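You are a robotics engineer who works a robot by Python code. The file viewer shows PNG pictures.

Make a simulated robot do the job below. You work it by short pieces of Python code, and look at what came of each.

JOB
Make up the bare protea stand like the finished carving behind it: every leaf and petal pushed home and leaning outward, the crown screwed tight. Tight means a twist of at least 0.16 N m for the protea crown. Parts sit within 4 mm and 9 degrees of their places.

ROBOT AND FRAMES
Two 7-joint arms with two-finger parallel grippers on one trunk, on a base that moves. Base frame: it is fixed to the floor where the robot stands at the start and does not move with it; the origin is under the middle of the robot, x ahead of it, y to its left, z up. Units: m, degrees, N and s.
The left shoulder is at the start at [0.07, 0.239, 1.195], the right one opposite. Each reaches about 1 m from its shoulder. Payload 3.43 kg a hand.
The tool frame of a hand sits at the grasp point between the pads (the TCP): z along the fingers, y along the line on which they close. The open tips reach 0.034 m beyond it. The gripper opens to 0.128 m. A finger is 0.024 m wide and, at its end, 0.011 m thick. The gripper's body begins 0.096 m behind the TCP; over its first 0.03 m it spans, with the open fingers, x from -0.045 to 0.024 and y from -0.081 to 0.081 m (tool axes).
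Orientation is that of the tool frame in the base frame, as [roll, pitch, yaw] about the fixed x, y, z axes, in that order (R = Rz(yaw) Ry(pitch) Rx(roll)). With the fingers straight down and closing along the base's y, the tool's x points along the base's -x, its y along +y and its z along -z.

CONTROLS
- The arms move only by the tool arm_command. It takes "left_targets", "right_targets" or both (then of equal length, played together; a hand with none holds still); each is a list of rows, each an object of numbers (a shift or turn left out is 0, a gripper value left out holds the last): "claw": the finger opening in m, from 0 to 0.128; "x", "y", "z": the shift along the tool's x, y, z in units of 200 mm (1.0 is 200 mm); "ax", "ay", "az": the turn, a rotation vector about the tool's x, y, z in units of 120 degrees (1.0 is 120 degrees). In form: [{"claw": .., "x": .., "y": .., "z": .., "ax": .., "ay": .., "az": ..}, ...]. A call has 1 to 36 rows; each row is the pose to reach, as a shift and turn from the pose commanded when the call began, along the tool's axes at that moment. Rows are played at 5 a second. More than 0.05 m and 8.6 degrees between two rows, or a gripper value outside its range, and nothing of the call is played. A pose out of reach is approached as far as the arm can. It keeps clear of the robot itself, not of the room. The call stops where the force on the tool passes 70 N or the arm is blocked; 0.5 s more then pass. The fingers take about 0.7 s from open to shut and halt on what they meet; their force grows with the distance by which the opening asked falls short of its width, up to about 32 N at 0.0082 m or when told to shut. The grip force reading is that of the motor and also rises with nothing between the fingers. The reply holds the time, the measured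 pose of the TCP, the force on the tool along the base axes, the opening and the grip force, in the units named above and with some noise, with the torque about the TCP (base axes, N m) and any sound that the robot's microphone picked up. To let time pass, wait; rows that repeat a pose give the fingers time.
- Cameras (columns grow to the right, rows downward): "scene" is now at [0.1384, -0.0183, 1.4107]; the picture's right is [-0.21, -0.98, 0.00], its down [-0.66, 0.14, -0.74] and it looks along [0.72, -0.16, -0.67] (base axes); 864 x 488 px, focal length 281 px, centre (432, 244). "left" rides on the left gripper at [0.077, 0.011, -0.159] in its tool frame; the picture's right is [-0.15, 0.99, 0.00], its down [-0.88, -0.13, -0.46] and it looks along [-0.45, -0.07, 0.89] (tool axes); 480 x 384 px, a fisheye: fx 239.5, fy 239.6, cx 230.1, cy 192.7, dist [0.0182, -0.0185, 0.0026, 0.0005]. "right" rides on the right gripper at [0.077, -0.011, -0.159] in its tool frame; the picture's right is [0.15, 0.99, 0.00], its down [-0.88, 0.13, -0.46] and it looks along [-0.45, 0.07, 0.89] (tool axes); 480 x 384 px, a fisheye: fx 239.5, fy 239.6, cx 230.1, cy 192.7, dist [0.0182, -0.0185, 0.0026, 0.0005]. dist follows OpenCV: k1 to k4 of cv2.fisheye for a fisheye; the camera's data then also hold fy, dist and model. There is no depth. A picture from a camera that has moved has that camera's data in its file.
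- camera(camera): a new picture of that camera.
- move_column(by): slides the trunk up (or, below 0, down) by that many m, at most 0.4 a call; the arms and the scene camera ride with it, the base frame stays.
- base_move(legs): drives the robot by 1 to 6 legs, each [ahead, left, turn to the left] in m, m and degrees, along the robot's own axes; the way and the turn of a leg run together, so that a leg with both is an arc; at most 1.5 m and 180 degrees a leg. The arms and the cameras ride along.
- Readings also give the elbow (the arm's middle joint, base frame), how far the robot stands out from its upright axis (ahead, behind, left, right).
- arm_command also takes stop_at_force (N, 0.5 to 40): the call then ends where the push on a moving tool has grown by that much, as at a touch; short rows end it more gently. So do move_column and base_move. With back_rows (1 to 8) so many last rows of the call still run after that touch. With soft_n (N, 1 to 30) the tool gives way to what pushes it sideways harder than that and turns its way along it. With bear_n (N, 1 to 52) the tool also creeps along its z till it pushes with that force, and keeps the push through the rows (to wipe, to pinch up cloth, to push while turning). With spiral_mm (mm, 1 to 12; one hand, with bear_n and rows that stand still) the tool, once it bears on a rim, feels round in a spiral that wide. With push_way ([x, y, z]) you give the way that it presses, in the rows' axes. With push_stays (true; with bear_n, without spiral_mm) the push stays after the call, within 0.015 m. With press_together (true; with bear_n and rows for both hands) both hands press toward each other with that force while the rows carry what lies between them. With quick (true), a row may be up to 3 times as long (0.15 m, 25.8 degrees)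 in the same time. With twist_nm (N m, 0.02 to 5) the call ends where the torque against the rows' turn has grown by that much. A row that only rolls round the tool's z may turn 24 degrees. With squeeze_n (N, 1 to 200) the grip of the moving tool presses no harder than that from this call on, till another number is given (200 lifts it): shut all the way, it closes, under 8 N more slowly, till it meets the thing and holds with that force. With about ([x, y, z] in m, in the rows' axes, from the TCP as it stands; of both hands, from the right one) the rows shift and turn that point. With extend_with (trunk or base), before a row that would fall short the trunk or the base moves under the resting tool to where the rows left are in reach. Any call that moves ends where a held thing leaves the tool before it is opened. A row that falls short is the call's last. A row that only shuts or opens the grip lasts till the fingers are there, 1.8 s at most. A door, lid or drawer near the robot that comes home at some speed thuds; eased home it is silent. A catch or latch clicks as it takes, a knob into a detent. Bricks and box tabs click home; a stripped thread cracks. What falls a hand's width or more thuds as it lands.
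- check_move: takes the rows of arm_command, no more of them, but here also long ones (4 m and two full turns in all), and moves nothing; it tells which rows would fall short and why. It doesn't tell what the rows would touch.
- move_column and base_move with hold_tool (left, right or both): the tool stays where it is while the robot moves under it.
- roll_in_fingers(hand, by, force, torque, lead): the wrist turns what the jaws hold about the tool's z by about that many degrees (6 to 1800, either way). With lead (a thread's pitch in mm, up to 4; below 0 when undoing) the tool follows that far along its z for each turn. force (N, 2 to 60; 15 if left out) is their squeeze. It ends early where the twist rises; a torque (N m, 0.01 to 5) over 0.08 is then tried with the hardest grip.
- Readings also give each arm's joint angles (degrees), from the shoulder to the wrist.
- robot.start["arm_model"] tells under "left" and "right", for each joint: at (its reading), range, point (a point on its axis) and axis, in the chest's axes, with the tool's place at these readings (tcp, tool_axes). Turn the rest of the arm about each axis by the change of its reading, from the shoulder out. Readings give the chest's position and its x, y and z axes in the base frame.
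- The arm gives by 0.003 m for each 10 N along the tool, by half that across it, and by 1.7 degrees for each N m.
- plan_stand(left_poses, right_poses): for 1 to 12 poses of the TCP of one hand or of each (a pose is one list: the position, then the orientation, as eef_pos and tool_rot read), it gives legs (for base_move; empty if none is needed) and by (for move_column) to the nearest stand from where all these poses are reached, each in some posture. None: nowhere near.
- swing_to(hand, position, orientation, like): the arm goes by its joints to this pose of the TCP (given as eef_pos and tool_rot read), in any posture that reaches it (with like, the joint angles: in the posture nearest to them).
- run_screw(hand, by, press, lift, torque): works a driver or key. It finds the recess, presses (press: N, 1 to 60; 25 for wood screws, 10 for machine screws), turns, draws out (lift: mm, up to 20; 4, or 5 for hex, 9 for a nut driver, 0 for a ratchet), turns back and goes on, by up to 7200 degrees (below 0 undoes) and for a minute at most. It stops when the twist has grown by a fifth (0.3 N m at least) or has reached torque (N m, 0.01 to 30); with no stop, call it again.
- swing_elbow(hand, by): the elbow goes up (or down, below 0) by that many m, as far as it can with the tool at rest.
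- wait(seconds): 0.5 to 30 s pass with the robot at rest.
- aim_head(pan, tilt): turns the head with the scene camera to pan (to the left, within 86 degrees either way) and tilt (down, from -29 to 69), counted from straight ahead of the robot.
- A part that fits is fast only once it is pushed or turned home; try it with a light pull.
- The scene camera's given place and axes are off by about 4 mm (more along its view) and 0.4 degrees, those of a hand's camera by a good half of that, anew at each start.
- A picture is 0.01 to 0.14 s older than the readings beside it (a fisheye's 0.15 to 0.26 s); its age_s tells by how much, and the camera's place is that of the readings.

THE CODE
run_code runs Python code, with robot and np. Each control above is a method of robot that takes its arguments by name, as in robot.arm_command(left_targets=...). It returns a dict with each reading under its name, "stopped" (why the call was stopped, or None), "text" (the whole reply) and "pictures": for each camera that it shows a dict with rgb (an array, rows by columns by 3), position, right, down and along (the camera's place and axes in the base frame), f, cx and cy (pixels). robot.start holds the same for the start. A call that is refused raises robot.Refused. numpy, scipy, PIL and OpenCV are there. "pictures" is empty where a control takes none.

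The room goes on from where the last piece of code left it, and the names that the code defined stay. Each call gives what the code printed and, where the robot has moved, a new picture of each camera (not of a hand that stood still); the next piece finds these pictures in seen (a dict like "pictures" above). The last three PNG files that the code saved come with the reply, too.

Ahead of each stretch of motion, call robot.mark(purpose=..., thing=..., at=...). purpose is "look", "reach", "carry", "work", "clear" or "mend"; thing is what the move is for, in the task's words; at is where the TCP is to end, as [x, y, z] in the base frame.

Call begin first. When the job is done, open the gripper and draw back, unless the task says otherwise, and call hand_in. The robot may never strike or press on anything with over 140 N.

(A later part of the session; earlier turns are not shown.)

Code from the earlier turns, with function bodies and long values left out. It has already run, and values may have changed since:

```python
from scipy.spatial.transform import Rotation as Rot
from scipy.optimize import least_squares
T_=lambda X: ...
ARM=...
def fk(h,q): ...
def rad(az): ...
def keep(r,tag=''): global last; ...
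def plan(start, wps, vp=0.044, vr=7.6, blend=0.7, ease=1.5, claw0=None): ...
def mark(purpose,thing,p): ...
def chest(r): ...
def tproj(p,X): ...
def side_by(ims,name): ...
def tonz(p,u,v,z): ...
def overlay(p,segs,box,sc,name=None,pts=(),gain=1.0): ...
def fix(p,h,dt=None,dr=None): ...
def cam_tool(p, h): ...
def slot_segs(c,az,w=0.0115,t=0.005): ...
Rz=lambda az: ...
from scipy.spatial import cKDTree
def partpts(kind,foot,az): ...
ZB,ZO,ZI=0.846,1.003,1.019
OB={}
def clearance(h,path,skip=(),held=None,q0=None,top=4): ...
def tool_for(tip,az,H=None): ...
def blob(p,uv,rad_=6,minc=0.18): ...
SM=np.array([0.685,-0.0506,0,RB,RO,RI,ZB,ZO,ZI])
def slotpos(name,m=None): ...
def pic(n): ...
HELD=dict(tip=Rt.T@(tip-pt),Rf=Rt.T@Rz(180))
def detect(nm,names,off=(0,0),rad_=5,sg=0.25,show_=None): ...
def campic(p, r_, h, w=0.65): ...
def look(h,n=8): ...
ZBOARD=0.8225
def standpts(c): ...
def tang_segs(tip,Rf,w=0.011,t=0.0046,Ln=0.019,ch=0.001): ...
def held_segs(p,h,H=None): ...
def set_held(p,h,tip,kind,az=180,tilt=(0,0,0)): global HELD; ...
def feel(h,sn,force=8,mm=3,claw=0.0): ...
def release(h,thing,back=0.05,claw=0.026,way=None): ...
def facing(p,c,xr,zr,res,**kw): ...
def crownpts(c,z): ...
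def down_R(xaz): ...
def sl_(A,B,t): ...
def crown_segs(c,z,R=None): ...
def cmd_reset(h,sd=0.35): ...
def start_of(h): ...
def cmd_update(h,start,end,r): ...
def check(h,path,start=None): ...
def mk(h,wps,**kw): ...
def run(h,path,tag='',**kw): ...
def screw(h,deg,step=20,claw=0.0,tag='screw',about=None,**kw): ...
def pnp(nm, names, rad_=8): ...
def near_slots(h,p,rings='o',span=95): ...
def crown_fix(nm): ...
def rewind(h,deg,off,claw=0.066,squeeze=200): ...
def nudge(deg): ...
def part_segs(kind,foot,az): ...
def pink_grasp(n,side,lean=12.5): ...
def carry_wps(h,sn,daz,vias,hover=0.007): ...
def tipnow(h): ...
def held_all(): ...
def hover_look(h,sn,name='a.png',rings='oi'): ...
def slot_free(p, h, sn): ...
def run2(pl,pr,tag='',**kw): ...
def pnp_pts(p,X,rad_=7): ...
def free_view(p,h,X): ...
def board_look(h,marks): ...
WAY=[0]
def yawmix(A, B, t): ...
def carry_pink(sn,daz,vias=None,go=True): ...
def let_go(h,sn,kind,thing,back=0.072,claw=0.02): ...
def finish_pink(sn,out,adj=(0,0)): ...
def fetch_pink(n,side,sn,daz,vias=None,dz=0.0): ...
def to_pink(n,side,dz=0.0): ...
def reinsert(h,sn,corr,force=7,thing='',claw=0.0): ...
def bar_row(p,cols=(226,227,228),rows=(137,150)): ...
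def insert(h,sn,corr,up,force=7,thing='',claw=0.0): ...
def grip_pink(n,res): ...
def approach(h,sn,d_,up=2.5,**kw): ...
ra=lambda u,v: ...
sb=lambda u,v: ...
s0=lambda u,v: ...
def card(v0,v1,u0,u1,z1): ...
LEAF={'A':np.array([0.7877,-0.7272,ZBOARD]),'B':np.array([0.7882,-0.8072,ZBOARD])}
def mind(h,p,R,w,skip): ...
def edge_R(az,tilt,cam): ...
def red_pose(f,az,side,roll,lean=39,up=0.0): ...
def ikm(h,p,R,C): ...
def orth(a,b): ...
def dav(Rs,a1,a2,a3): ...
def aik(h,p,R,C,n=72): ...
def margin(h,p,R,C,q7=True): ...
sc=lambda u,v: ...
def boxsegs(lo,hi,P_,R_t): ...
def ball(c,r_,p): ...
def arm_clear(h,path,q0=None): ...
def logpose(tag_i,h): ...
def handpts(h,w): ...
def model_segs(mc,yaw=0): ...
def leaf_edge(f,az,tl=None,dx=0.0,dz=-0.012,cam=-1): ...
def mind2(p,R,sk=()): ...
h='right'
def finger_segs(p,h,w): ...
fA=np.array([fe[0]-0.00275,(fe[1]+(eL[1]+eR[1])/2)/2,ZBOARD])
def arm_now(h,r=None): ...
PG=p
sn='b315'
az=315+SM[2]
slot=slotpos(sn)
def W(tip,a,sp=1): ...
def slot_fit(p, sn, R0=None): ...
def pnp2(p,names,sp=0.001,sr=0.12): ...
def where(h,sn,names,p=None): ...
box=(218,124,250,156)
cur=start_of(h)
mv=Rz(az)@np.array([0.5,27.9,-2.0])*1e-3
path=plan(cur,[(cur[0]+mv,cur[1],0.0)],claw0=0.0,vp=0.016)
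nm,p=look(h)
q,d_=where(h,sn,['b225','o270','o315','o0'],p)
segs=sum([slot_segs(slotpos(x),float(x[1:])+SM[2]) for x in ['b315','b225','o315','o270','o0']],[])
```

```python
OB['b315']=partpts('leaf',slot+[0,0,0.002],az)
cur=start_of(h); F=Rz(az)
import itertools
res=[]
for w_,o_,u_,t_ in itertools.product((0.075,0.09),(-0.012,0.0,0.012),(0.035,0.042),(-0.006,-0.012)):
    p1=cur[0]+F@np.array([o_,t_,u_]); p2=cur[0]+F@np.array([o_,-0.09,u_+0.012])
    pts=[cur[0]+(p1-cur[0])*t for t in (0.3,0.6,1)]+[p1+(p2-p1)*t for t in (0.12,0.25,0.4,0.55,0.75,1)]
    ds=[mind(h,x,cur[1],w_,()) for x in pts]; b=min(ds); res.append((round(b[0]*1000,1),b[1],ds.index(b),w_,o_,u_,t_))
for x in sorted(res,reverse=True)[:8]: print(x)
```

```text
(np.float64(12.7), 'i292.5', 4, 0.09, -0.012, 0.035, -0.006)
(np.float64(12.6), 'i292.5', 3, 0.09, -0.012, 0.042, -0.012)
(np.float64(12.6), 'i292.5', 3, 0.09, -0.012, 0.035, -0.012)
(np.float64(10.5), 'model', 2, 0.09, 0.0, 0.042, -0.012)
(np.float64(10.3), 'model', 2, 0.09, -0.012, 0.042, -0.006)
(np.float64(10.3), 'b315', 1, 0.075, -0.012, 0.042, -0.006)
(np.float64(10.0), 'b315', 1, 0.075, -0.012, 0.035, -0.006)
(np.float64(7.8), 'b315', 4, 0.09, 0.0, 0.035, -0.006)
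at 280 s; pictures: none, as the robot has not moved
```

```python
nmB=None
fBg=tonz(PG,310.5,153,ZBOARD); print('leaf B foot from the last grasp picture',fBg, LEAF['B'])
overlay(PG,slot_segs(LEAF['B']+[0.004,-0.002,0],180)+part_segs('leaf',LEAF['B']+[0.004,-0.002,0.002],180),(285,135,375,265),6,'a.png')
C=chest(last); print(C[0])
def family(h,p_,R_,C,step=3):
    mg,(Q,E)=aik(h,p_,R_,C); Ew=E@C[1].T+C[0]; out=[]
    for i in range(0,len(Q),step):
        if mg[i].min()>0:
            Ps=fk(h,Q[i])[2]@C[1].T+C[0]; X=Ps[5]+(Ps[3]-Ps[5])*np.linspace(0,1,15)[:,None]; rr=np.linspace(0.05,0.07,15)
            print(i//72,np.round(Q[i]),'margin %.0f'%mg[i].min(),'elbow',np.round(Ew[i],2),'card %.0f'%(1000*(cKDTree(OB['cardR']).query(X)[0]-rr).min()))
pgB,RgB=leaf_edge(LEAF['B']+[0.004,-0.002,0],180,26,0.003,0.002)
family(h,pgB,RgB,C,2)
```

```text
leaf B foot from the last grasp picture [ 0.7913 -0.8106  0.8225] [ 0.7882 -0.8072  0.8225]
[ 0.1868 -0.2595  1.3968]
0 [ -56.  104.  -40.   97.  122.   31. -170.] margin 2 elbow [ 0.65 -0.75  1.42] card 51
0 [  9.  98. -90.  97. 134.  18. 165.] margin 7 elbow [ 0.57 -0.81  1.42] card 51
0 [  52.  100. -124.   97.  153.   13.  140.] margin 11 elbow [ 0.53 -0.83  1.41] card 51
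0 [  90.  110. -146.   97. -145.   14.   64.] margin 1 elbow [ 0.46 -0.85  1.37] card 48
0 [ 107.  121. -147.   97. -124.   27.   31.] margin 0 elbow [ 0.39 -0.85  1.31] card 34
0 [ 114.  126. -145.   97. -122.   33.   22.] margin 2 elbow [ 0.36 -0.85  1.28] card 25
0 [ 120.  132. -142.   97. -122.   40.   14.] margin 5 elbow [ 0.34 -0.83  1.24] card 15
0 [ 126.  137. -139.   97. -123.   47.    8.] margin 8 elbow [ 0.32 -0.82  1.2 ] card 4
0 [ 132.  142. -135.   97. -125.   54.    2.] margin 5 elbow [ 0.31 -0.79  1.17] card -7
0 [ 138.  146. -131.   97. -127.   61.   -4.] margin 1 elbow [ 0.31 -0.77  1.13] card -17
1 [-56. 104. -40.  97. -58. -31.  10.] margin 10 elbow [ 0.65 -0.75  1.42] card 51
1 [-33. 100. -55.  97. -54. -24.  -0.] margin 33 elbow [ 0.61 -0.78  1.43] card 51
1 [  9.  98. -90.  97. -46. -18. -15.] margin 47 elbow [ 0.57 -0.81  1.42] card 51
1 [  52.  100. -124.   97.  -27.  -13.  -40.] margin 23 elbow [ 0.53 -0.83  1.41] card 51
1 [  76.  104. -140.   97.    6.  -11.  -80.] margin 7 elbow [ 0.5  -0.84  1.39] card 51
1 [  90.  110. -146.   97.   35.  -14. -116.] margin 1 elbow [ 0.46 -0.85  1.37] card 48
1 [ 107.  121. -147.   97.   56.  -27. -149.] margin 0 elbow [ 0.39 -0.85  1.31] card 34
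1 [ 114.  126. -145.   97.   58.  -33. -158.] margin 2 elbow [ 0.36 -0.85  1.28] card 25
1 [ 120.  132. -142.   97.   58.  -40. -166.] margin 5 elbow [ 0.34 -0.83  1.24] card 15
1 [ 126.  137. -139.   97.   57.  -47. -172.] margin 0 elbow [ 0.32 -0.82  1.2 ] card 4
2 [ -36.   30.   53.   97. -130.   67.   -9.] margin 30 elbow [ 0.31 -0.74  1.1 ] card -26
2 [ -30.   26.   58.   97. -134.   74.  -15.] margin 30 elbow [ 0.32 -0.7   1.07] card -35
2 [ -24.   23.   62.   97. -138.   79.  -21.] margin 26 elbow [ 0.34 -0.67  1.04] card -46
2 [ -17.   20.   68.   97. -143.   85.  -28.] margin 21 elbow [ 0.36 -0.64  1.02] card -55
2 [ -11.   18.   73.   97. -148.   89.  -35.] margin 16 elbow [ 0.39 -0.6   1.  ] card -50
2 [  -4.   16.   79.   97. -154.   93.  -42.] margin 10 elbow [ 0.42 -0.57  0.99] card -56
2 [   3.   15.   84.   97. -160.   96.  -50.] margin 4 elbow [ 0.45 -0.54  0.99] card -55
2 [ 43.  23. 118.  97. 158.  95. -99.] margin 6 elbow [ 0.68 -0.47  1.11] card 51
2 [  49.   26.  122.   97.  152.   92. -106.] margin 12 elbow [ 0.7  -0.48  1.14] card 51
2 [  56.   30.  127.   97.  147.   88. -113.] margin 17 elbow [ 0.73 -0.49  1.18] card 51
2 [  62.   34.  131.   97.  141.   83. -120.] margin 16 elbow [ 0.74 -0.51  1.22] card 51
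2 [  68.   38.  135.   97.  137.   77. -126.] margin 12 elbow [ 0.75 -0.54  1.25] card 51
2 [  74.   43.  139.   97.  133.   72. -132.] margin 8 elbow [ 0.76 -0.56  1.29] card 51
2 [  80.   48.  142.   97.  129.   65. -138.] margin 5 elbow [ 0.76 -0.59  1.32] card 51
2 [  86.   54.  145.   97.  126.   59. -144.] margin 2 elbow [ 0.75 -0.62  1.35] card 51
2 [  93.   59.  147.   97.  124.   52. -150.] margin 0 elbow [ 0.73 -0.66  1.38] card 51
2 [ 110.   70.  146.   97.  122.   38. -162.] margin 1 elbow [ 0.68 -0.72  1.42] card 51
2 [ 124.   76.  140.   97.  122.   31. -170.] margin 2 elbow [ 0.65 -0.75  1.42] card 51
2 [ -60.   48.   38.   97. -122.   40.   14.] margin 6 elbow [ 0.34 -0.83  1.24] card 15
2 [ -54.   43.   41.   97. -123.   47.    8.] margin 12 elbow [ 0.32 -0.82  1.2 ] card 4
2 [ -48.   38.   45.   97. -125.   54.    2.] margin 18 elbow [ 0.31 -0.79  1.17] card -7
2 [ -42.   34.   49.   97. -127.   61.   -4.] margin 24 elbow [ 0.31 -0.77  1.13] card -17
3 [-36.  30.  53.  97.  50. -67. 171.] margin 1 elbow [ 0.31 -0.74  1.1 ] card -26
3 [-30.  26.  58.  97.  46. -74. 165.] margin 7 elbow [ 0.32 -0.7   1.07] card -35
3 [-24.  23.  62.  97.  42. -79. 159.] margin 13 elbow [ 0.34 -0.67  1.04] card -46
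3 [-17.  20.  68.  97.  37. -85. 152.] margin 20 elbow [ 0.36 -0.64  1.02] card -55
3 [-11.  18.  73.  97.  32. -89. 145.] margin 26 elbow [ 0.39 -0.6   1.  ] card -50
3 [ -4.  16.  79.  97.  26. -93. 138.] margin 22 elbow [ 0.42 -0.57  0.99] card -56
3 [  3.  15.  84.  97.  20. -96. 130.] margin 19 elbow [ 0.45 -0.54  0.99] card -55
3 [ 10.  15.  90.  97.  13. -99. 122.] margin 16 elbow [ 0.49 -0.52  1.  ] card -60
3 [  17.   15.   96.   97.    6. -100.  114.] margin 15 elbow [ 0.53 -0.5   1.01] card -50
3 [  23.   16.  101.   97.   -1. -100.  106.] margin 15 elbow [ 0.57 -0.49  1.03] card -22
3 [  30.   17.  107.   97.   -8. -100.   97.] margin 15 elbow [ 0.61 -0.48  1.05] card 7
3 [ 37.  20. 112.  97. -15. -98.  89.] margin 17 elbow [ 0.64 -0.47  1.08] card 36
3 [ 43.  23. 118.  97. -22. -95.  81.] margin 20 elbow [ 0.68 -0.47  1.11] card 51
3 [ 49.  26. 122.  97. -28. -92.  74.] margin 23 elbow [ 0.7  -0.48  1.14] card 51
3 [ 56.  30. 127.  97. -33. -88.  67.] margin 20 elbow [ 0.73 -0.49  1.18] card 51
3 [ 62.  34. 131.  97. -39. -83.  60.] margin 16 elbow [ 0.74 -0.51  1.22] card 51
3 [ 68.  38. 135.  97. -43. -77.  54.] margin 12 elbow [ 0.75 -0.54  1.25] card 51
3 [ 74.  43. 139.  97. -47. -72.  48.] margin 8 elbow [ 0.76 -0.56  1.29] card 51
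3 [ 80.  48. 142.  97. -51. -65.  42.] margin 5 elbow [ 0.76 -0.59  1.32] card 51
3 [ 86.  54. 145.  97. -54. -59.  36.] margin 2 elbow [ 0.75 -0.62  1.35] card 51
3 [ 93.  59. 147.  97. -56. -52.  30.] margin 0 elbow [ 0.73 -0.66  1.38] card 51
3 [110.  70. 146.  97. -58. -38.  18.] margin 1 elbow [ 0.68 -0.72  1.42] card 51
3 [124.  76. 140.  97. -58. -31.  10.] margin 7 elbow [ 0.65 -0.75  1.42] card 51
3 [147.  80. 125.  97. -54. -24.  -0.] margin 22 elbow [ 0.61 -0.78  1.43] card 51
3 [ -60.   48.   38.   97.   58.  -40. -166.] margin 6 elbow [ 0.34 -0.83  1.24] card 15
3 [ -54.   43.   41.   97.   57.  -47. -172.] margin 0 elbow [ 0.32 -0.82  1.2 ] card 4
at 280 s; pictures: a.png
```

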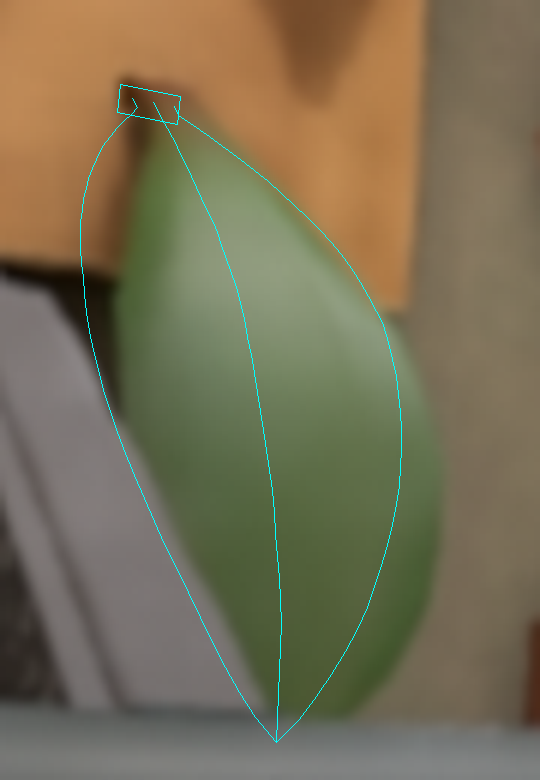

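```python
fB=np.array([0.7922,-0.8105,ZBOARD]); OB['leafB']=partpts('leaf',fB+[0,0,0.002],180)
for tl,dx in [(22,0.002),(21,0.0),(22,0.0),(23,0.002)]:
  for nm_,f,az_,skip in [('B',fB,180,('leafB',)),('b225',slotpos('b225'),225+SM[2],())]:
    p_,R_=leaf_edge(f,az_,tl,dx,0.002)
    print(tl,dx,nm_,np.round(p_,4),margin(h,p_,R_,chest(last))[0],clearance(h,[(p_,R_,0.066)],skip=skip,top=3),'|| lifted',clearance(h,[(p_+[0,0,0.026],R_,0.05)],skip=skip,top=2))
pgB,RgB=leaf_edge(fB,180,22,0.001,0.002)
cur=start_of(h); F=Rz(az); WAY[0]=-1
w1=[(cur[0]+F@np.array([-0.008,-0.012,0.039]),cur[1],0.09,0.45),(cur[0]+F@np.array([-0.008,-0.09,0.052]),cur[1],0.09,0.7),
    (np.array([0.69,-0.34,1.0]),yawmix(cur[1],RgB,0.22),0.08),(np.array([0.74,-0.55,1.04]),yawmix(cur[1],RgB,0.62),0.07),(pgB+[0.01,0.02,0.15],yawmix(cur[1],RgB,0.97),0.066),(pgB+[0,0,0.055],RgB,0.066,0.7)]
path=[(cur[0],cur[1],0.07),(cur[0],cur[1],0.09)]+plan(cur,w1,claw0=0.09,blend=0.5)
print(len(path),check(h,path)); print(clearance(h,path[1:],top=8)); print(arm_clear(h,path))
```

```text
22 0.002 B [ 0.7438 -0.8105  0.8784] 47 knobs-finger 11@1 | boardR-finger 23@1 | table-finger 31@1 || lifted knobs-finger 34@1 | boardR-finger 47@1
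22 0.002 b225 [ 0.6007 -0.1335  0.8958] 17 i202.5-cam 19@1 | i247.5-cam 19@1 | stand-finger 33@1 || lifted i202.5-cam 16@1 | i247.5-cam 18@1
21 0.0 B [ 0.7419 -0.8105  0.8776] 47 knobs-finger 9@1 | boardR-finger 23@1 | table-finger 31@1 || lifted knobs-finger 33@1 | boardR-finger 47@1
21 0.0 b225 [ 0.5994 -0.1348  0.895 ] 17 i202.5-cam 18@1 | i247.5-cam 18@1 | stand-finger 33@1 || lifted i202.5-cam 14@1 | i247.5-cam 17@1
22 0.0 B [ 0.7419 -0.8105  0.8776] 47 knobs-finger 9@1 | boardR-finger 23@1 | table-finger 31@1 || lifted knobs-finger 33@1 | boardR-finger 47@1
22 0.0 b225 [ 0.5994 -0.1348  0.895 ] 17 i202.5-cam 21@1 | i247.5-cam 21@1 | stand-finger 33@1 || lifted i202.5-cam 17@1 | i247.5-cam 20@1
23 0.002 B [ 0.7438 -0.8105  0.8784] 47 knobs-finger 12@1 | boardR-finger 23@1 | table-finger 31@1 || lifted knobs-finger 35@1 | boardR-finger 47@1
23 0.002 b225 [ 0.6007 -0.1335  0.8958] 16 i202.5-cam 22@1 | i247.5-cam 22@1 | stand-finger 33@1 || lifted i202.5-cam 18@1 | i247.5-cam 21@1
29 every row is in reach
b315-finger 12@4 | i292.5-cam 17@4 | model-wrist 18@1 | model-body 20@4 | leafB-finger 21@28 | i337.5-cam 26@3 | rack-wrist 30@1 | stand-finger 35@1
('forearm model 18@2 ikerr 0.000 elbow [ 0.48 -0.85  1.44]', array([  62.2011,  109.1975, -120.6477,  102.229 , -126.7286,   14.3414,   53.5361]))
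at 280 s; pictures: scene
```

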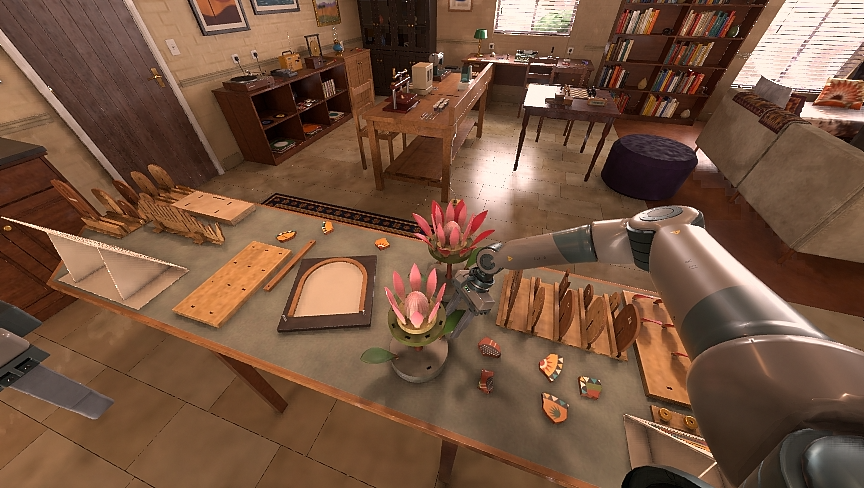

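```python
path=[(cur[0],cur[1],0.07),(cur[0],cur[1],0.09)]+plan(cur,w1[:2],claw0=0.09,blend=0.5)
print(len(path),clearance(h,path[1:],top=4))
mark('clear','green leaf',path[-1][0])
r=run(h,path,'release b315')
nm,p=look(h); q,e=pnp2(p,['b225','o270','o315','o0','o225']); print(e)
c_=tproj(q,slot); bx=(int(c_[0]-16),int(c_[1]-16),int(c_[0]+16),int(c_[1]+16))
side_by([overlay(q,part_segs('leaf',slot+[0,0,0.002],az),(220,90,400,240),4,gain=1.3),overlay(q,[],bx,14,gain=1.3),overlay(q,tang_segs(slot-[0,0,0.017],Rz(az))[1:2]+slot_segs(slot,az),bx,14,gain=1.3)],'a.png')
```

```text
9 b315-finger 11@4 | i292.5-cam 17@5 | model-wrist 18@1 | model-body 19@4
release b315 | stopped: None | t 283.3 | p [ 0.6946 -0.1929  0.949 ] err mm [ 0.  -2.9  1.2] deg 0.3 | F [-0.3  0.   0.1] | w 0.0899 0.0 | q [81.1, 50.1, -117.5, 111.0, -87.0, 41.4, -51.4] 
{'b225': [0.12, 0.1], 'o270': [0.05, -0.11], 'o315': [-0.2, -0.15], 'o0': [-0.62, 0.01], 'o225': [0.72, 0.06]}
at 283 s; pictures: scene, right, a.png
```

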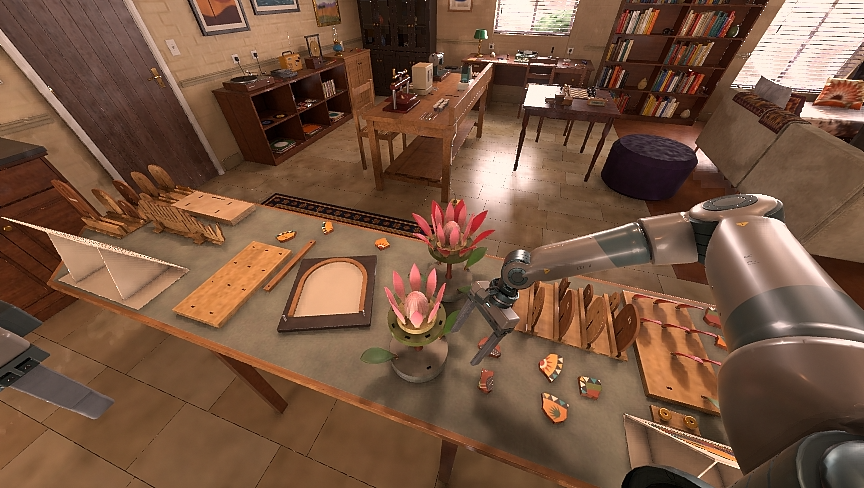

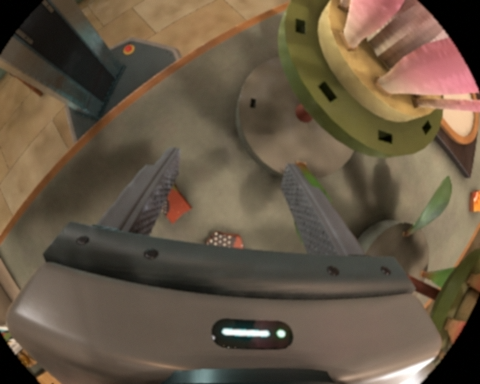

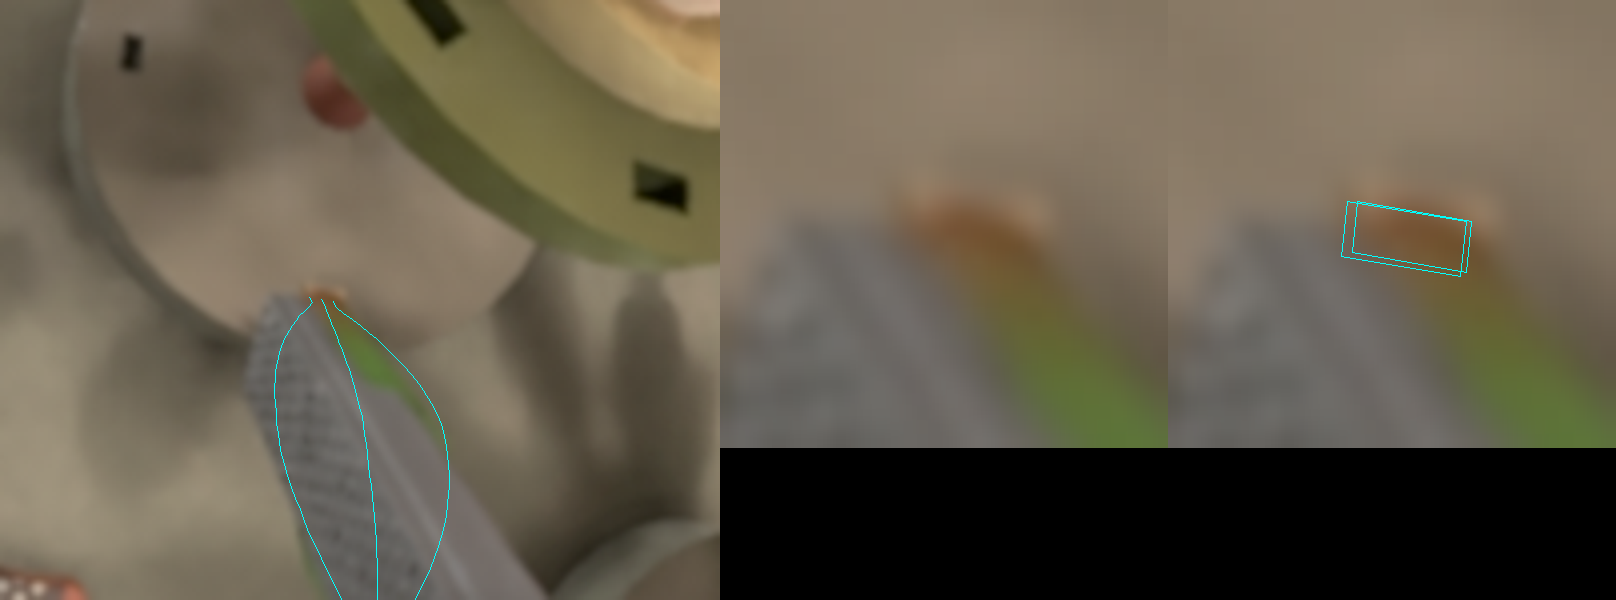

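```python
cur=start_of(h); WAY[0]=-1
w2=[(np.array([0.69,-0.34,1.0]),yawmix(cur[1],RgB,0.22),0.08),(np.array([0.745,-0.55,1.05]),yawmix(cur[1],RgB,0.62),0.07),(pgB+[0.012,0.02,0.15],yawmix(cur[1],RgB,0.97),0.066),(pgB+[0,0,0.055],RgB,0.066,0.7)]
path=mk(h,w2); t_=check(h,path); print(len(path),t_); print(clearance(h,path,top=5)); assert 'every row' in t_
mark('reach','green leaf',pgB)
r=run(h,path,'to leaf B'); print(arm_now(h))
nm,p=look(h)
side_by([overlay(p,finger_segs(p,h,0.066)+part_segs('leaf',fB+[0,0,0.002],180),(160,120,310,250),6,gain=1.2),overlay(p,slot_segs(fB,180,0.012,0.0056),tuple(int(x) for x in np.r_[tproj(p,fB)-16,tproj(p,fB)+16]),14,gain=1.2)],'a.png')
print(tproj(p,fB),tproj(p,fA))
```

```text
22 every row is in reach
leafB-finger 21@22 | b315-finger 31@1 | rack-body 36@2 | stand-finger 49@1 | rack-finger 54@12
to leaf B | stopped: None | t 289.3 | p [ 0.7421 -0.8072  0.9309] err mm [-0.8  3.3 -2.1] deg 0.3 | F [ 0.  -1.4 -0.1] | w 0.0657 0.1 | q [98.5, 122.0, -132.8, 103.4, -115.3, 36.0, 25.1] 
([(82, 'cardR'), (210, 'leafB')], array([ 0.37, -0.86,  1.34]))
[234.6742 139.1894] [167.8202 131.0781]
at 289 s; pictures: scene, right, a.png
```

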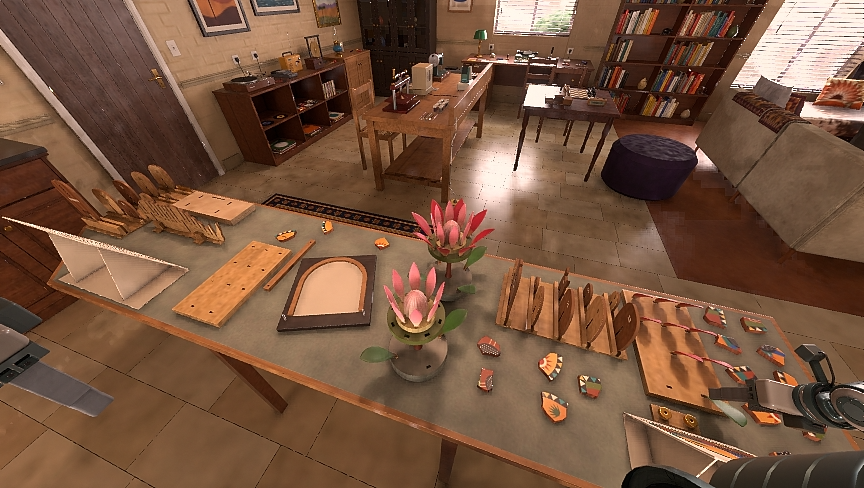

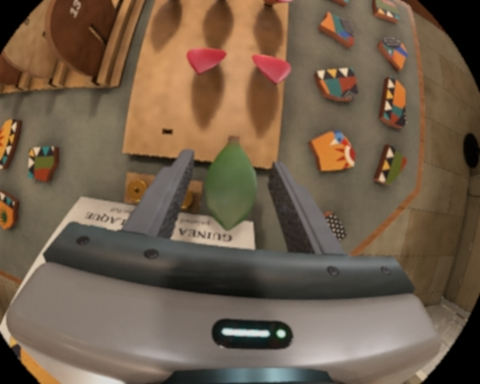

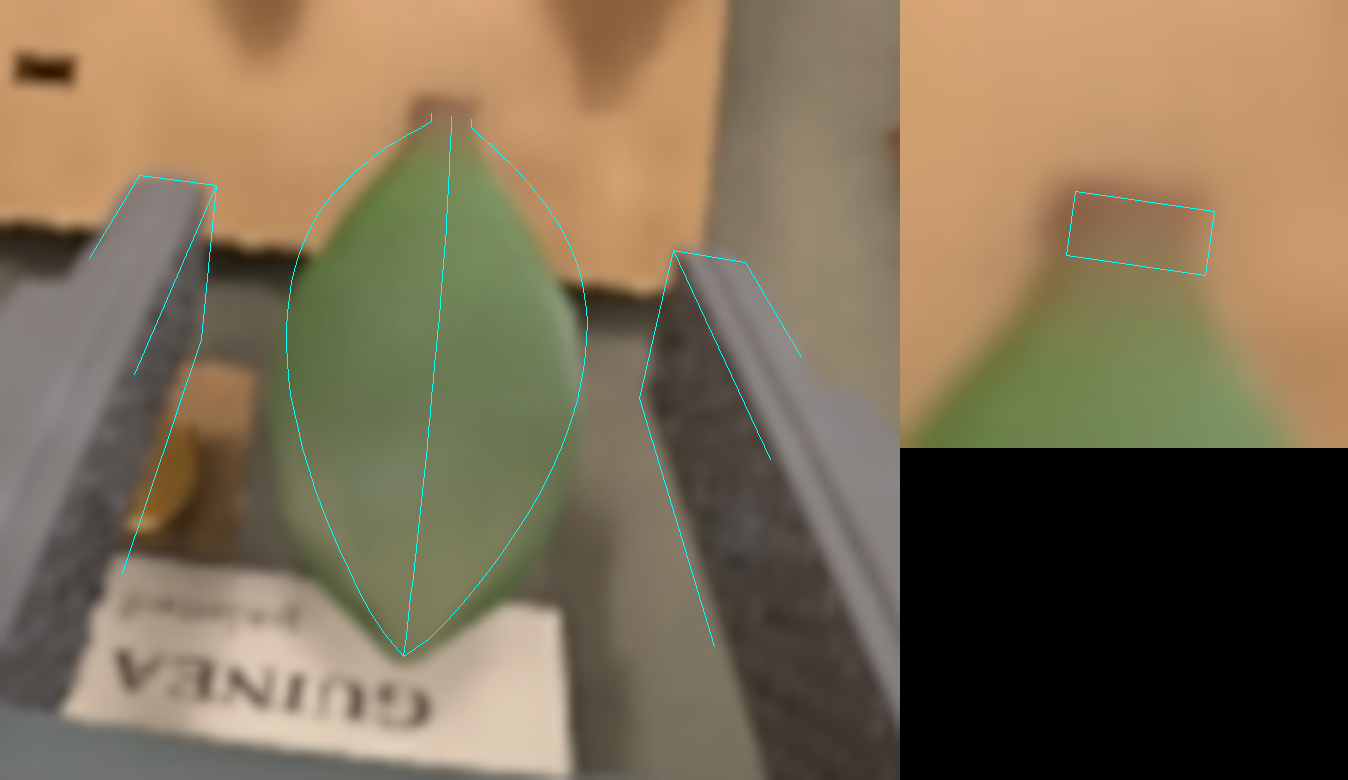

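```python
fB=fB+[0.0005,0.001,0]
pgB,RgB=leaf_edge(fB,180,22,0.001,0.002)
path=mk(h,[(pgB+[0,0,0.02],RgB,0.066,0.6),(pgB,RgB,0.064,0.4)])
mark('reach','green leaf',pgB)
r=run(h,path,'down on leaf B'); print(arm_now(h))
nm,p=look(h)
side_by([overlay(p,finger_segs(p,h,0.064)+part_segs('leaf',fB+[0,0,0.002],180),(160,110,310,260),5,gain=1.2),overlay(p,slot_segs(fB,180,0.012,0.0056),tuple(int(x) for x in np.r_[tproj(p,fB)-16,tproj(p,fB)+16]),14,gain=1.2)],'a.png')
pt,Rt=cam_tool(p,h); eL=blob(p,tproj(p,fA),7); print(tproj(p,fB),tproj(p,fA),eL,tonz(p,*eL,ZBOARD)-fA)
```

```text
down on leaf B | stopped: None | t 290.5 | p [ 0.7433 -0.8098  0.8783] err mm [-0.1 -0.3  0.3] deg 0.4 | F [-0.8 -0.3 -0.2] | w 0.0647 0.1 | q [104.9, 119.2, -144.4, 97.3, -117.9, 29.9, 26.9] 
([(46, 'cardR'), (159, 'leafB')], array([ 0.4 , -0.86,  1.32]))
[234.8665 132.1746] [154.579  123.4707] [153.8932 125.0569] [-0.0017  0.0004  0.    ]
at 291 s; pictures: scene, right, a.png
```

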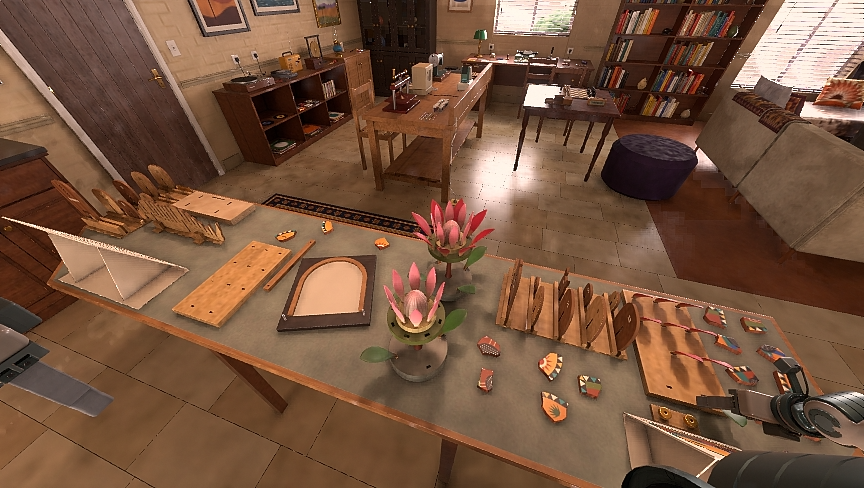

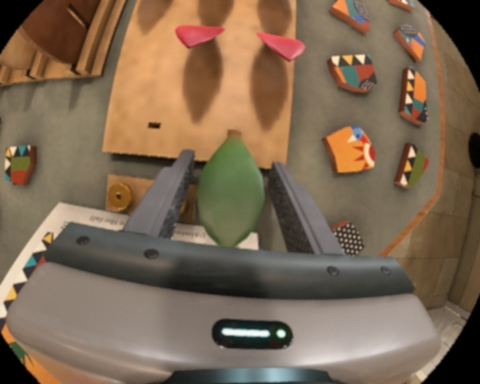

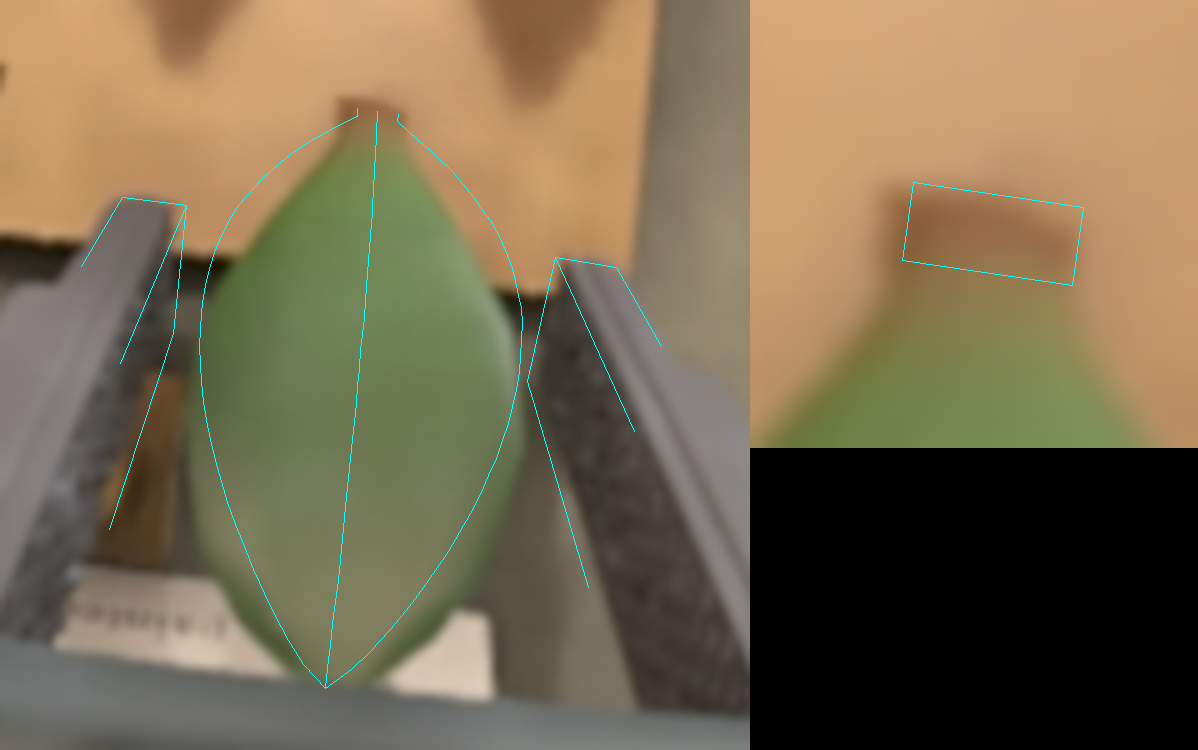

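```python
cur=start_of(h)
r=run(h,[(cur[0],cur[1],0.0)],'close on leaf B')
nm,p=look(h); PGB=p
box=(218,116,250,148)
side_by([overlay(PG,held_segs(PG,h),(218,124,250,156),14,gain=1.2),overlay(p,[],box,14,gain=1.2),overlay(p,slot_segs(fB,180,0.012,0.0056),box,14,gain=1.2)],'a.png')
print(tproj(p,fB))
```

```text
close on leaf B | stopped: None | t 291.8 | p [ 0.7433 -0.81    0.8783] err mm [ 0.1 -0.2  0. ] deg 0.1 | F [0.1 0.1 0.3] | w 0.0483 32.0 | q [105.0, 119.1, -144.4, 97.4, -118.5, 30.3, 27.4] 
[234.6011 132.2881]
at 292 s; pictures: scene, right, a.png
```

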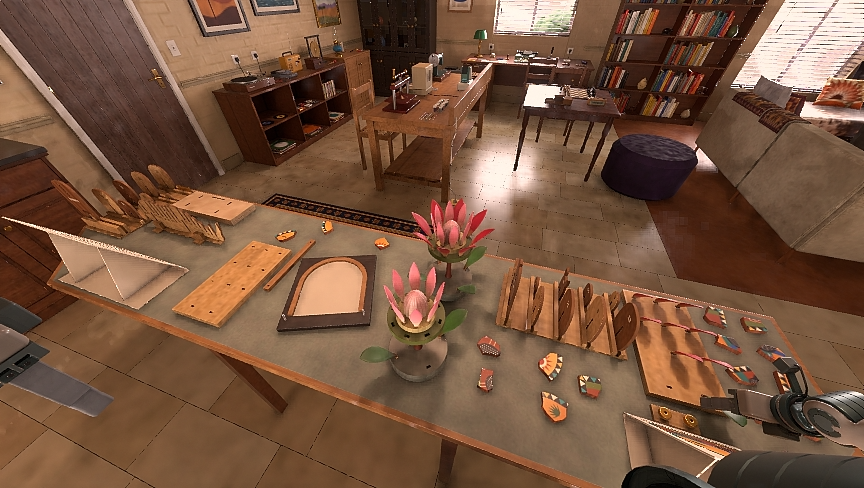

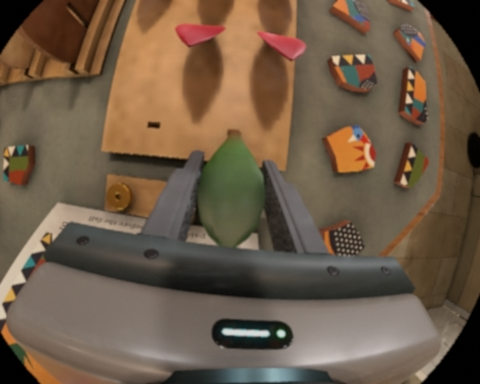

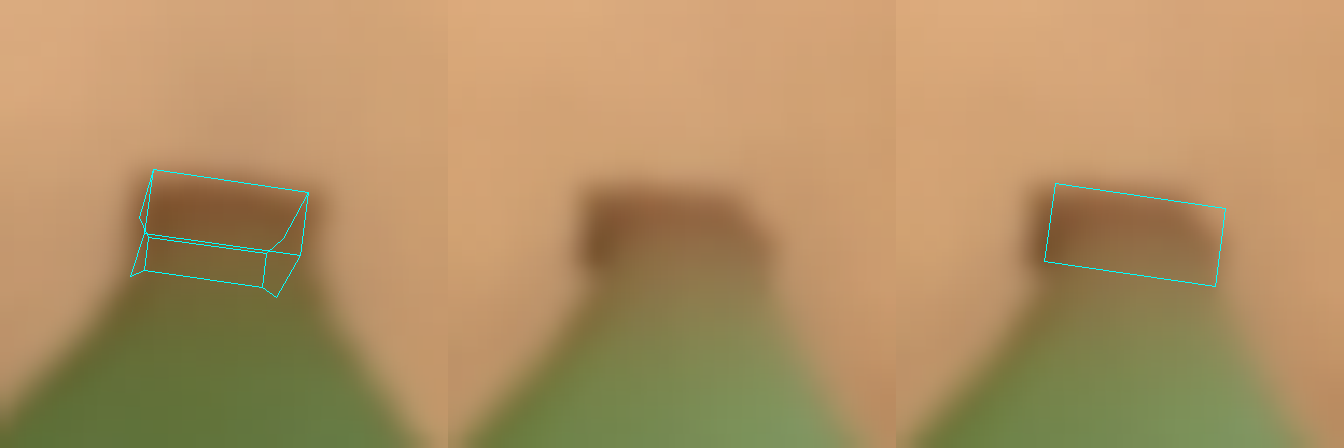

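```python
set_held(p,h,fB+[0.0003,0.0005,-0.017],'leaf'); OB.pop('leafB',None)
sn='b225'; az=225+SM[2]; slot=slotpos(sn); tip0=tipnow(h)
wps=[W(tip0+[0,0,0.028],180,0.45),W(tip0+[0.0,0.0,0.07],180,0.8),W(tip0+[0.005,0.03,0.135],181,0.9),W([0.77,-0.52,0.95],200),W([0.66,-0.30,0.91],220),W(slot+rad(az)*0.06+rad(az+90)*0.02+[0,0,0.025],az,0.9),W(slot+rad(az)*0.018+[0,0,0.009],az,0.5)]
path=mk(h,wps); pc=[(a,b,0.049) for a,b,c in path]
t_=check(h,path); print(len(path),t_); print(clearance(h,pc[2:],held=held_all(),top=6)); print(arm_clear(h,pc[2:]))
```

```text
in hand [ 0.0179 -0.0012  0.0863]
23 right hand would fall short: row 13, 14, 15, 16, 17, 18, 19, 20, 21, 22, 23 (row 13: joint 4 at its end (1 is at the shoulder); short by 0.031 m and 3.0 degrees; another posture of the arm reaches the last pose; with extend_with the robot looks for a place from which the rows are in reach)
stand-held 10@21 | i202.5-cam 34@21 | i247.5-cam 35@21 | r1b-held 36@3 | table-held 38@21 | boardR-held 40@1
('forearm cardR 90@1 ikerr 0.054 elbow [ 0.72 -0.49  1.16]', array([  50.4909,   35.3892,  -96.4141,  132.3269, -155.2375,   88.5198,   84.311 ]))
at 292 s; pictures: scene
```

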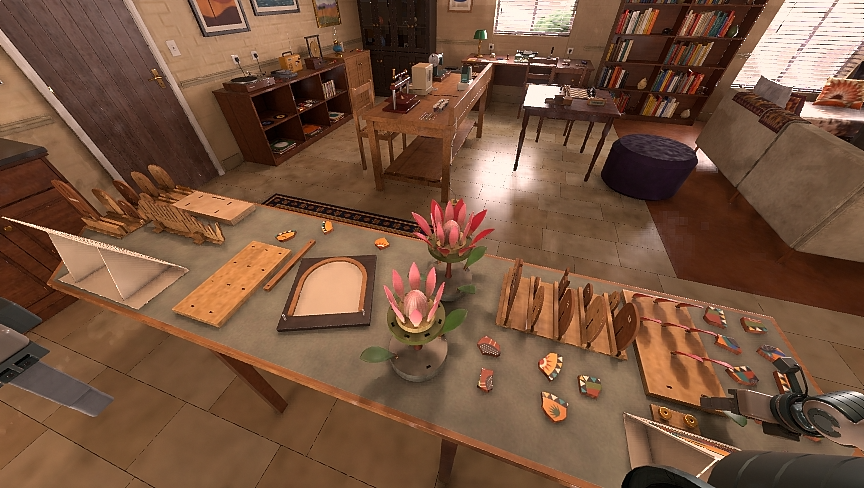

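```python
C=chest(last); Sh=C[0]+C[1]@ARM[h]['P'][1]; print(Sh)
def q4s(h,path):
    o=[]
    for p_,R_,c_ in path:
        mg,x=aik(h,p_,R_,C,4); o.append(int(x[0][0][3]) if x is not None else 999)
    return o
for vias in ([W([0.80,-0.55,0.93],205),W([0.765,-0.33,0.89],232),W([0.69,-0.19,0.875],232,0.9)],
             [W([0.80,-0.55,0.93],200),W([0.775,-0.33,0.885],220),W([0.70,-0.19,0.875],224,0.9)]):
    wps=[W(tip0+[0,0,0.028],180,0.45),W(tip0+[0.0,0.0,0.07],180,0.8),W(tip0+[0.003,0.03,0.12],181,0.9)]+vias+[W(slot+rad(az)*0.018+[0,0,0.009],az,0.5)]
    path=mk(h,wps); pc=[(a,b,0.049) for a,b,c in path]
    t_=check(h,path); print(len(path),t_); print(clearance(h,pc[2:],held=held_all(),top=8)); print(arm_clear(h,pc[2:])); print(q4s(h,path))
```

```text
[ 0.361  -0.4374  1.3945]
25 every row is in reach
stand-held 10@23 | r1b-held 34@3 | i202.5-cam 34@23 | i247.5-cam 35@22 | boardR-held 37@1 | table-held 38@23 | rack-held 44@7 | r1c-held 48@2
('forearm cardR 87@1 ikerr 0.000 elbow [ 0.7  -0.5   1.14]', array([  46.979 ,   35.6061,  -92.2404,  132.3265, -155.8791,   89.971 ,   81.1165]))
[97, 99, 103, 107, 111, 116, 120, 123, 126, 128, 130, 131, 132, 132, 132, 133, 134, 135, 135, 135, 134, 134, 133, 132, 132]
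25 every row is in reach
stand-held 10@23 | i247.5-cam 33@20 | i202.5-cam 34@22 | r1b-held 34@3 | boardR-held 38@1 | table-held 38@23 | rack-held 44@7 | r1c-held 48@2
('forearm cardR 87@1 ikerr 0.000 elbow [ 0.71 -0.49  1.15]', array([  49.1031,   35.5   ,  -94.764 ,  132.3267, -155.482 ,   89.099 ,   83.0472]))
[97, 99, 103, 107, 112, 116, 120, 124, 127, 130, 132, 133, 133, 133, 133, 134, 134, 135, 135, 134, 134, 134, 133, 132, 132]
at 292 s; pictures: scene
```

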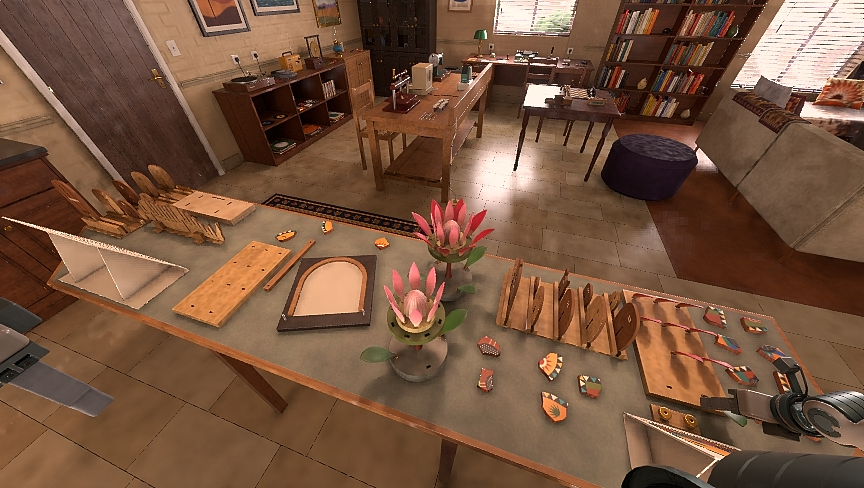

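```python
vias=[W([0.80,-0.55,0.93],205),W([0.765,-0.33,0.89],230),W([0.69,-0.19,0.875],230,0.9)]
wps=[W(tip0+[0,0,0.028],180,0.45),W(tip0+[0.0,0.0,0.07],180,0.8),W(tip0+[0.003,0.03,0.12],181,0.9)]+vias+[W(slot+rad(az)*0.018+[0,0,0.009],az,0.5)]
path=mk(h,wps); assert 'every row' in check(h,path)
mark('carry','green leaf',tool_for(slot+[0,0,0.004],az)[0])
r=run(h,path,'carry leaf B'); print(arm_now(h))
nm,p=look(h); q,d_=where(h,sn,['b225','o180','o225','o270'],p); q2,d2=where(h,sn,['o180','o225','o270'],p)
segs=sum([slot_segs(slotpos(x),float(x[1:])+SM[2]) for x in ['b225','o180','o225','o270']],[])+part_segs('leaf',slotpos('b315')+[0,0,0.002],315+SM[2])
box=(218,108,250,148)
side_by([overlay(q,segs,(120,0,420,230),3,gain=1.2),overlay(q,held_segs(q,h)+slot_segs(slot,az,0.012,0.0056),box,14,gain=1.2)],'a.png')
```

```text
carry leaf B | stopped: None | t 297.8 | p [ 0.5881 -0.1466  0.9252] err mm [-0.2  0.8  3. ] deg 0.5 | F [ 0.3  0.2 -0.3] | w 0.0483 32.1 | q [61.3, 33.4, -110.4, 133.4, -155.3, 84.3, 95.5] 
([(118, 'i247.5'), (120, 'i202.5')], array([ 0.75, -0.45,  1.21]))
{'b225': [-0.08, 0.17], 'o225': [0.47, 0.0], 'o270': [-1.59, 0.57]}
pnp shift mm [-1.9 -1.7 -1.8] | tip-slot (out,tan,up) [19.2 -0.5 10.3] | tilt [-0.   0.4 -0. ]
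{'o225': [0.31, 0.17], 'o270': [-1.42, 0.72]}
pnp shift mm [-1.5 -1.4 -2.3] | tip-slot (out,tan,up) [18.6 -0.3  9.9] | tilt [-0.   0.4 -0. ]
at 298 s; pictures: scene, right, a.png
```

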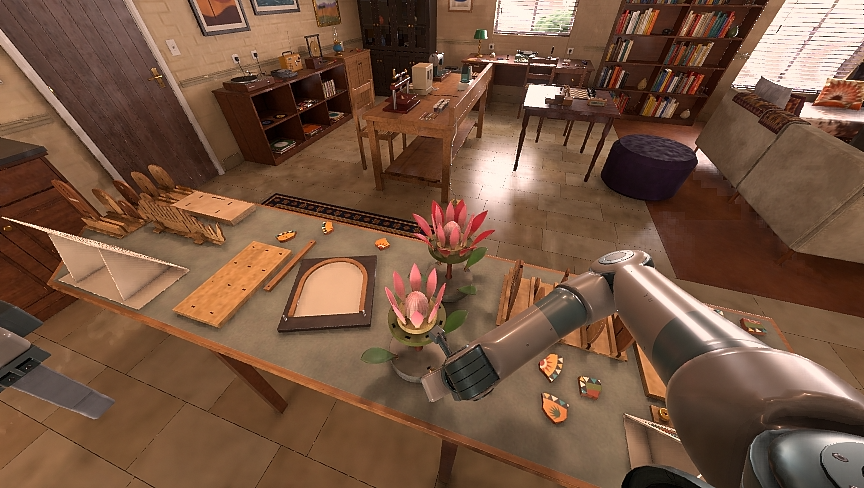

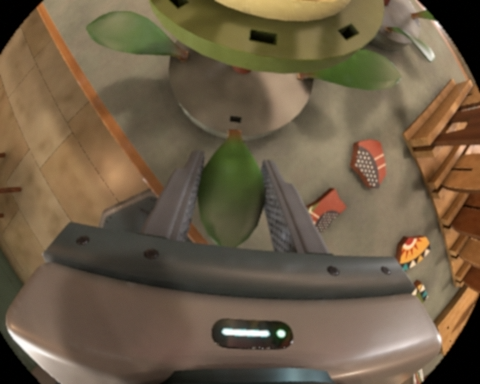

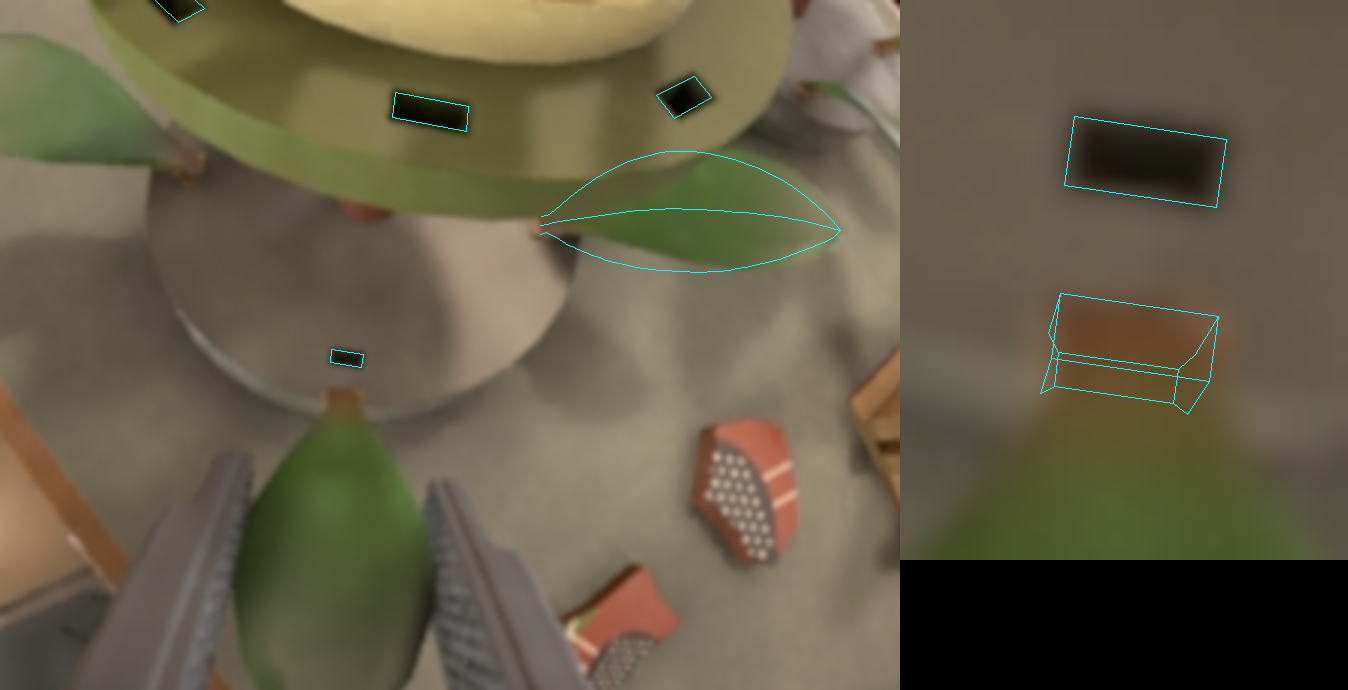

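```python
P1=(p,q)
cur=start_of(h); mv=Rz(az)@np.array([-19.1,0.5,-6.0])*1e-3
path=plan(cur,[(cur[0]+mv,cur[1],0.0)],claw0=0.0,vp=0.014)
r=run(h,path,'over b225')
nm,p=look(h); q,d_=where(h,sn,['o180','o225','o270'],p)
def rim(p,R_=0.0855,z=None): return [[np.r_[SM[:2],ZB if z is None else z]+rad(a)*R_ for a in np.arange(130,330,4)]]
segs=sum([slot_segs(slotpos(x),float(x[1:])+SM[2]) for x in ['b225','o180','o225','o270','b135','b315']],[])
side_by([overlay(P1[1],segs+rim(p),(150,0,380,190),3.5,gain=1.2),overlay(q,segs+rim(p),(150,0,380,190),3.5,gain=1.2)],'a.png')
```

```text
over b225 | stopped: None | t 298.9 | p [ 0.6033 -0.1363  0.9174] err mm [ 1.2 -2.7 -1.8] deg 0.3 | F [-0.6 -0.6 -0.5] | w 0.0483 31.5 | q [62.6, 32.9, -110.4, 129.9, -153.7, 81.2, 94.3] 
{'o180': [0.13, -0.06], 'o225': [0.12, 0.11], 'o270': [-1.39, 0.95]}
pnp shift mm [-1.4 -1.1 -2.4] | tip-slot (out,tan,up) [0.4 2.  1.4] | tilt [ 0.   0.2 -0. ]
at 299 s; pictures: scene, right, a.png
```

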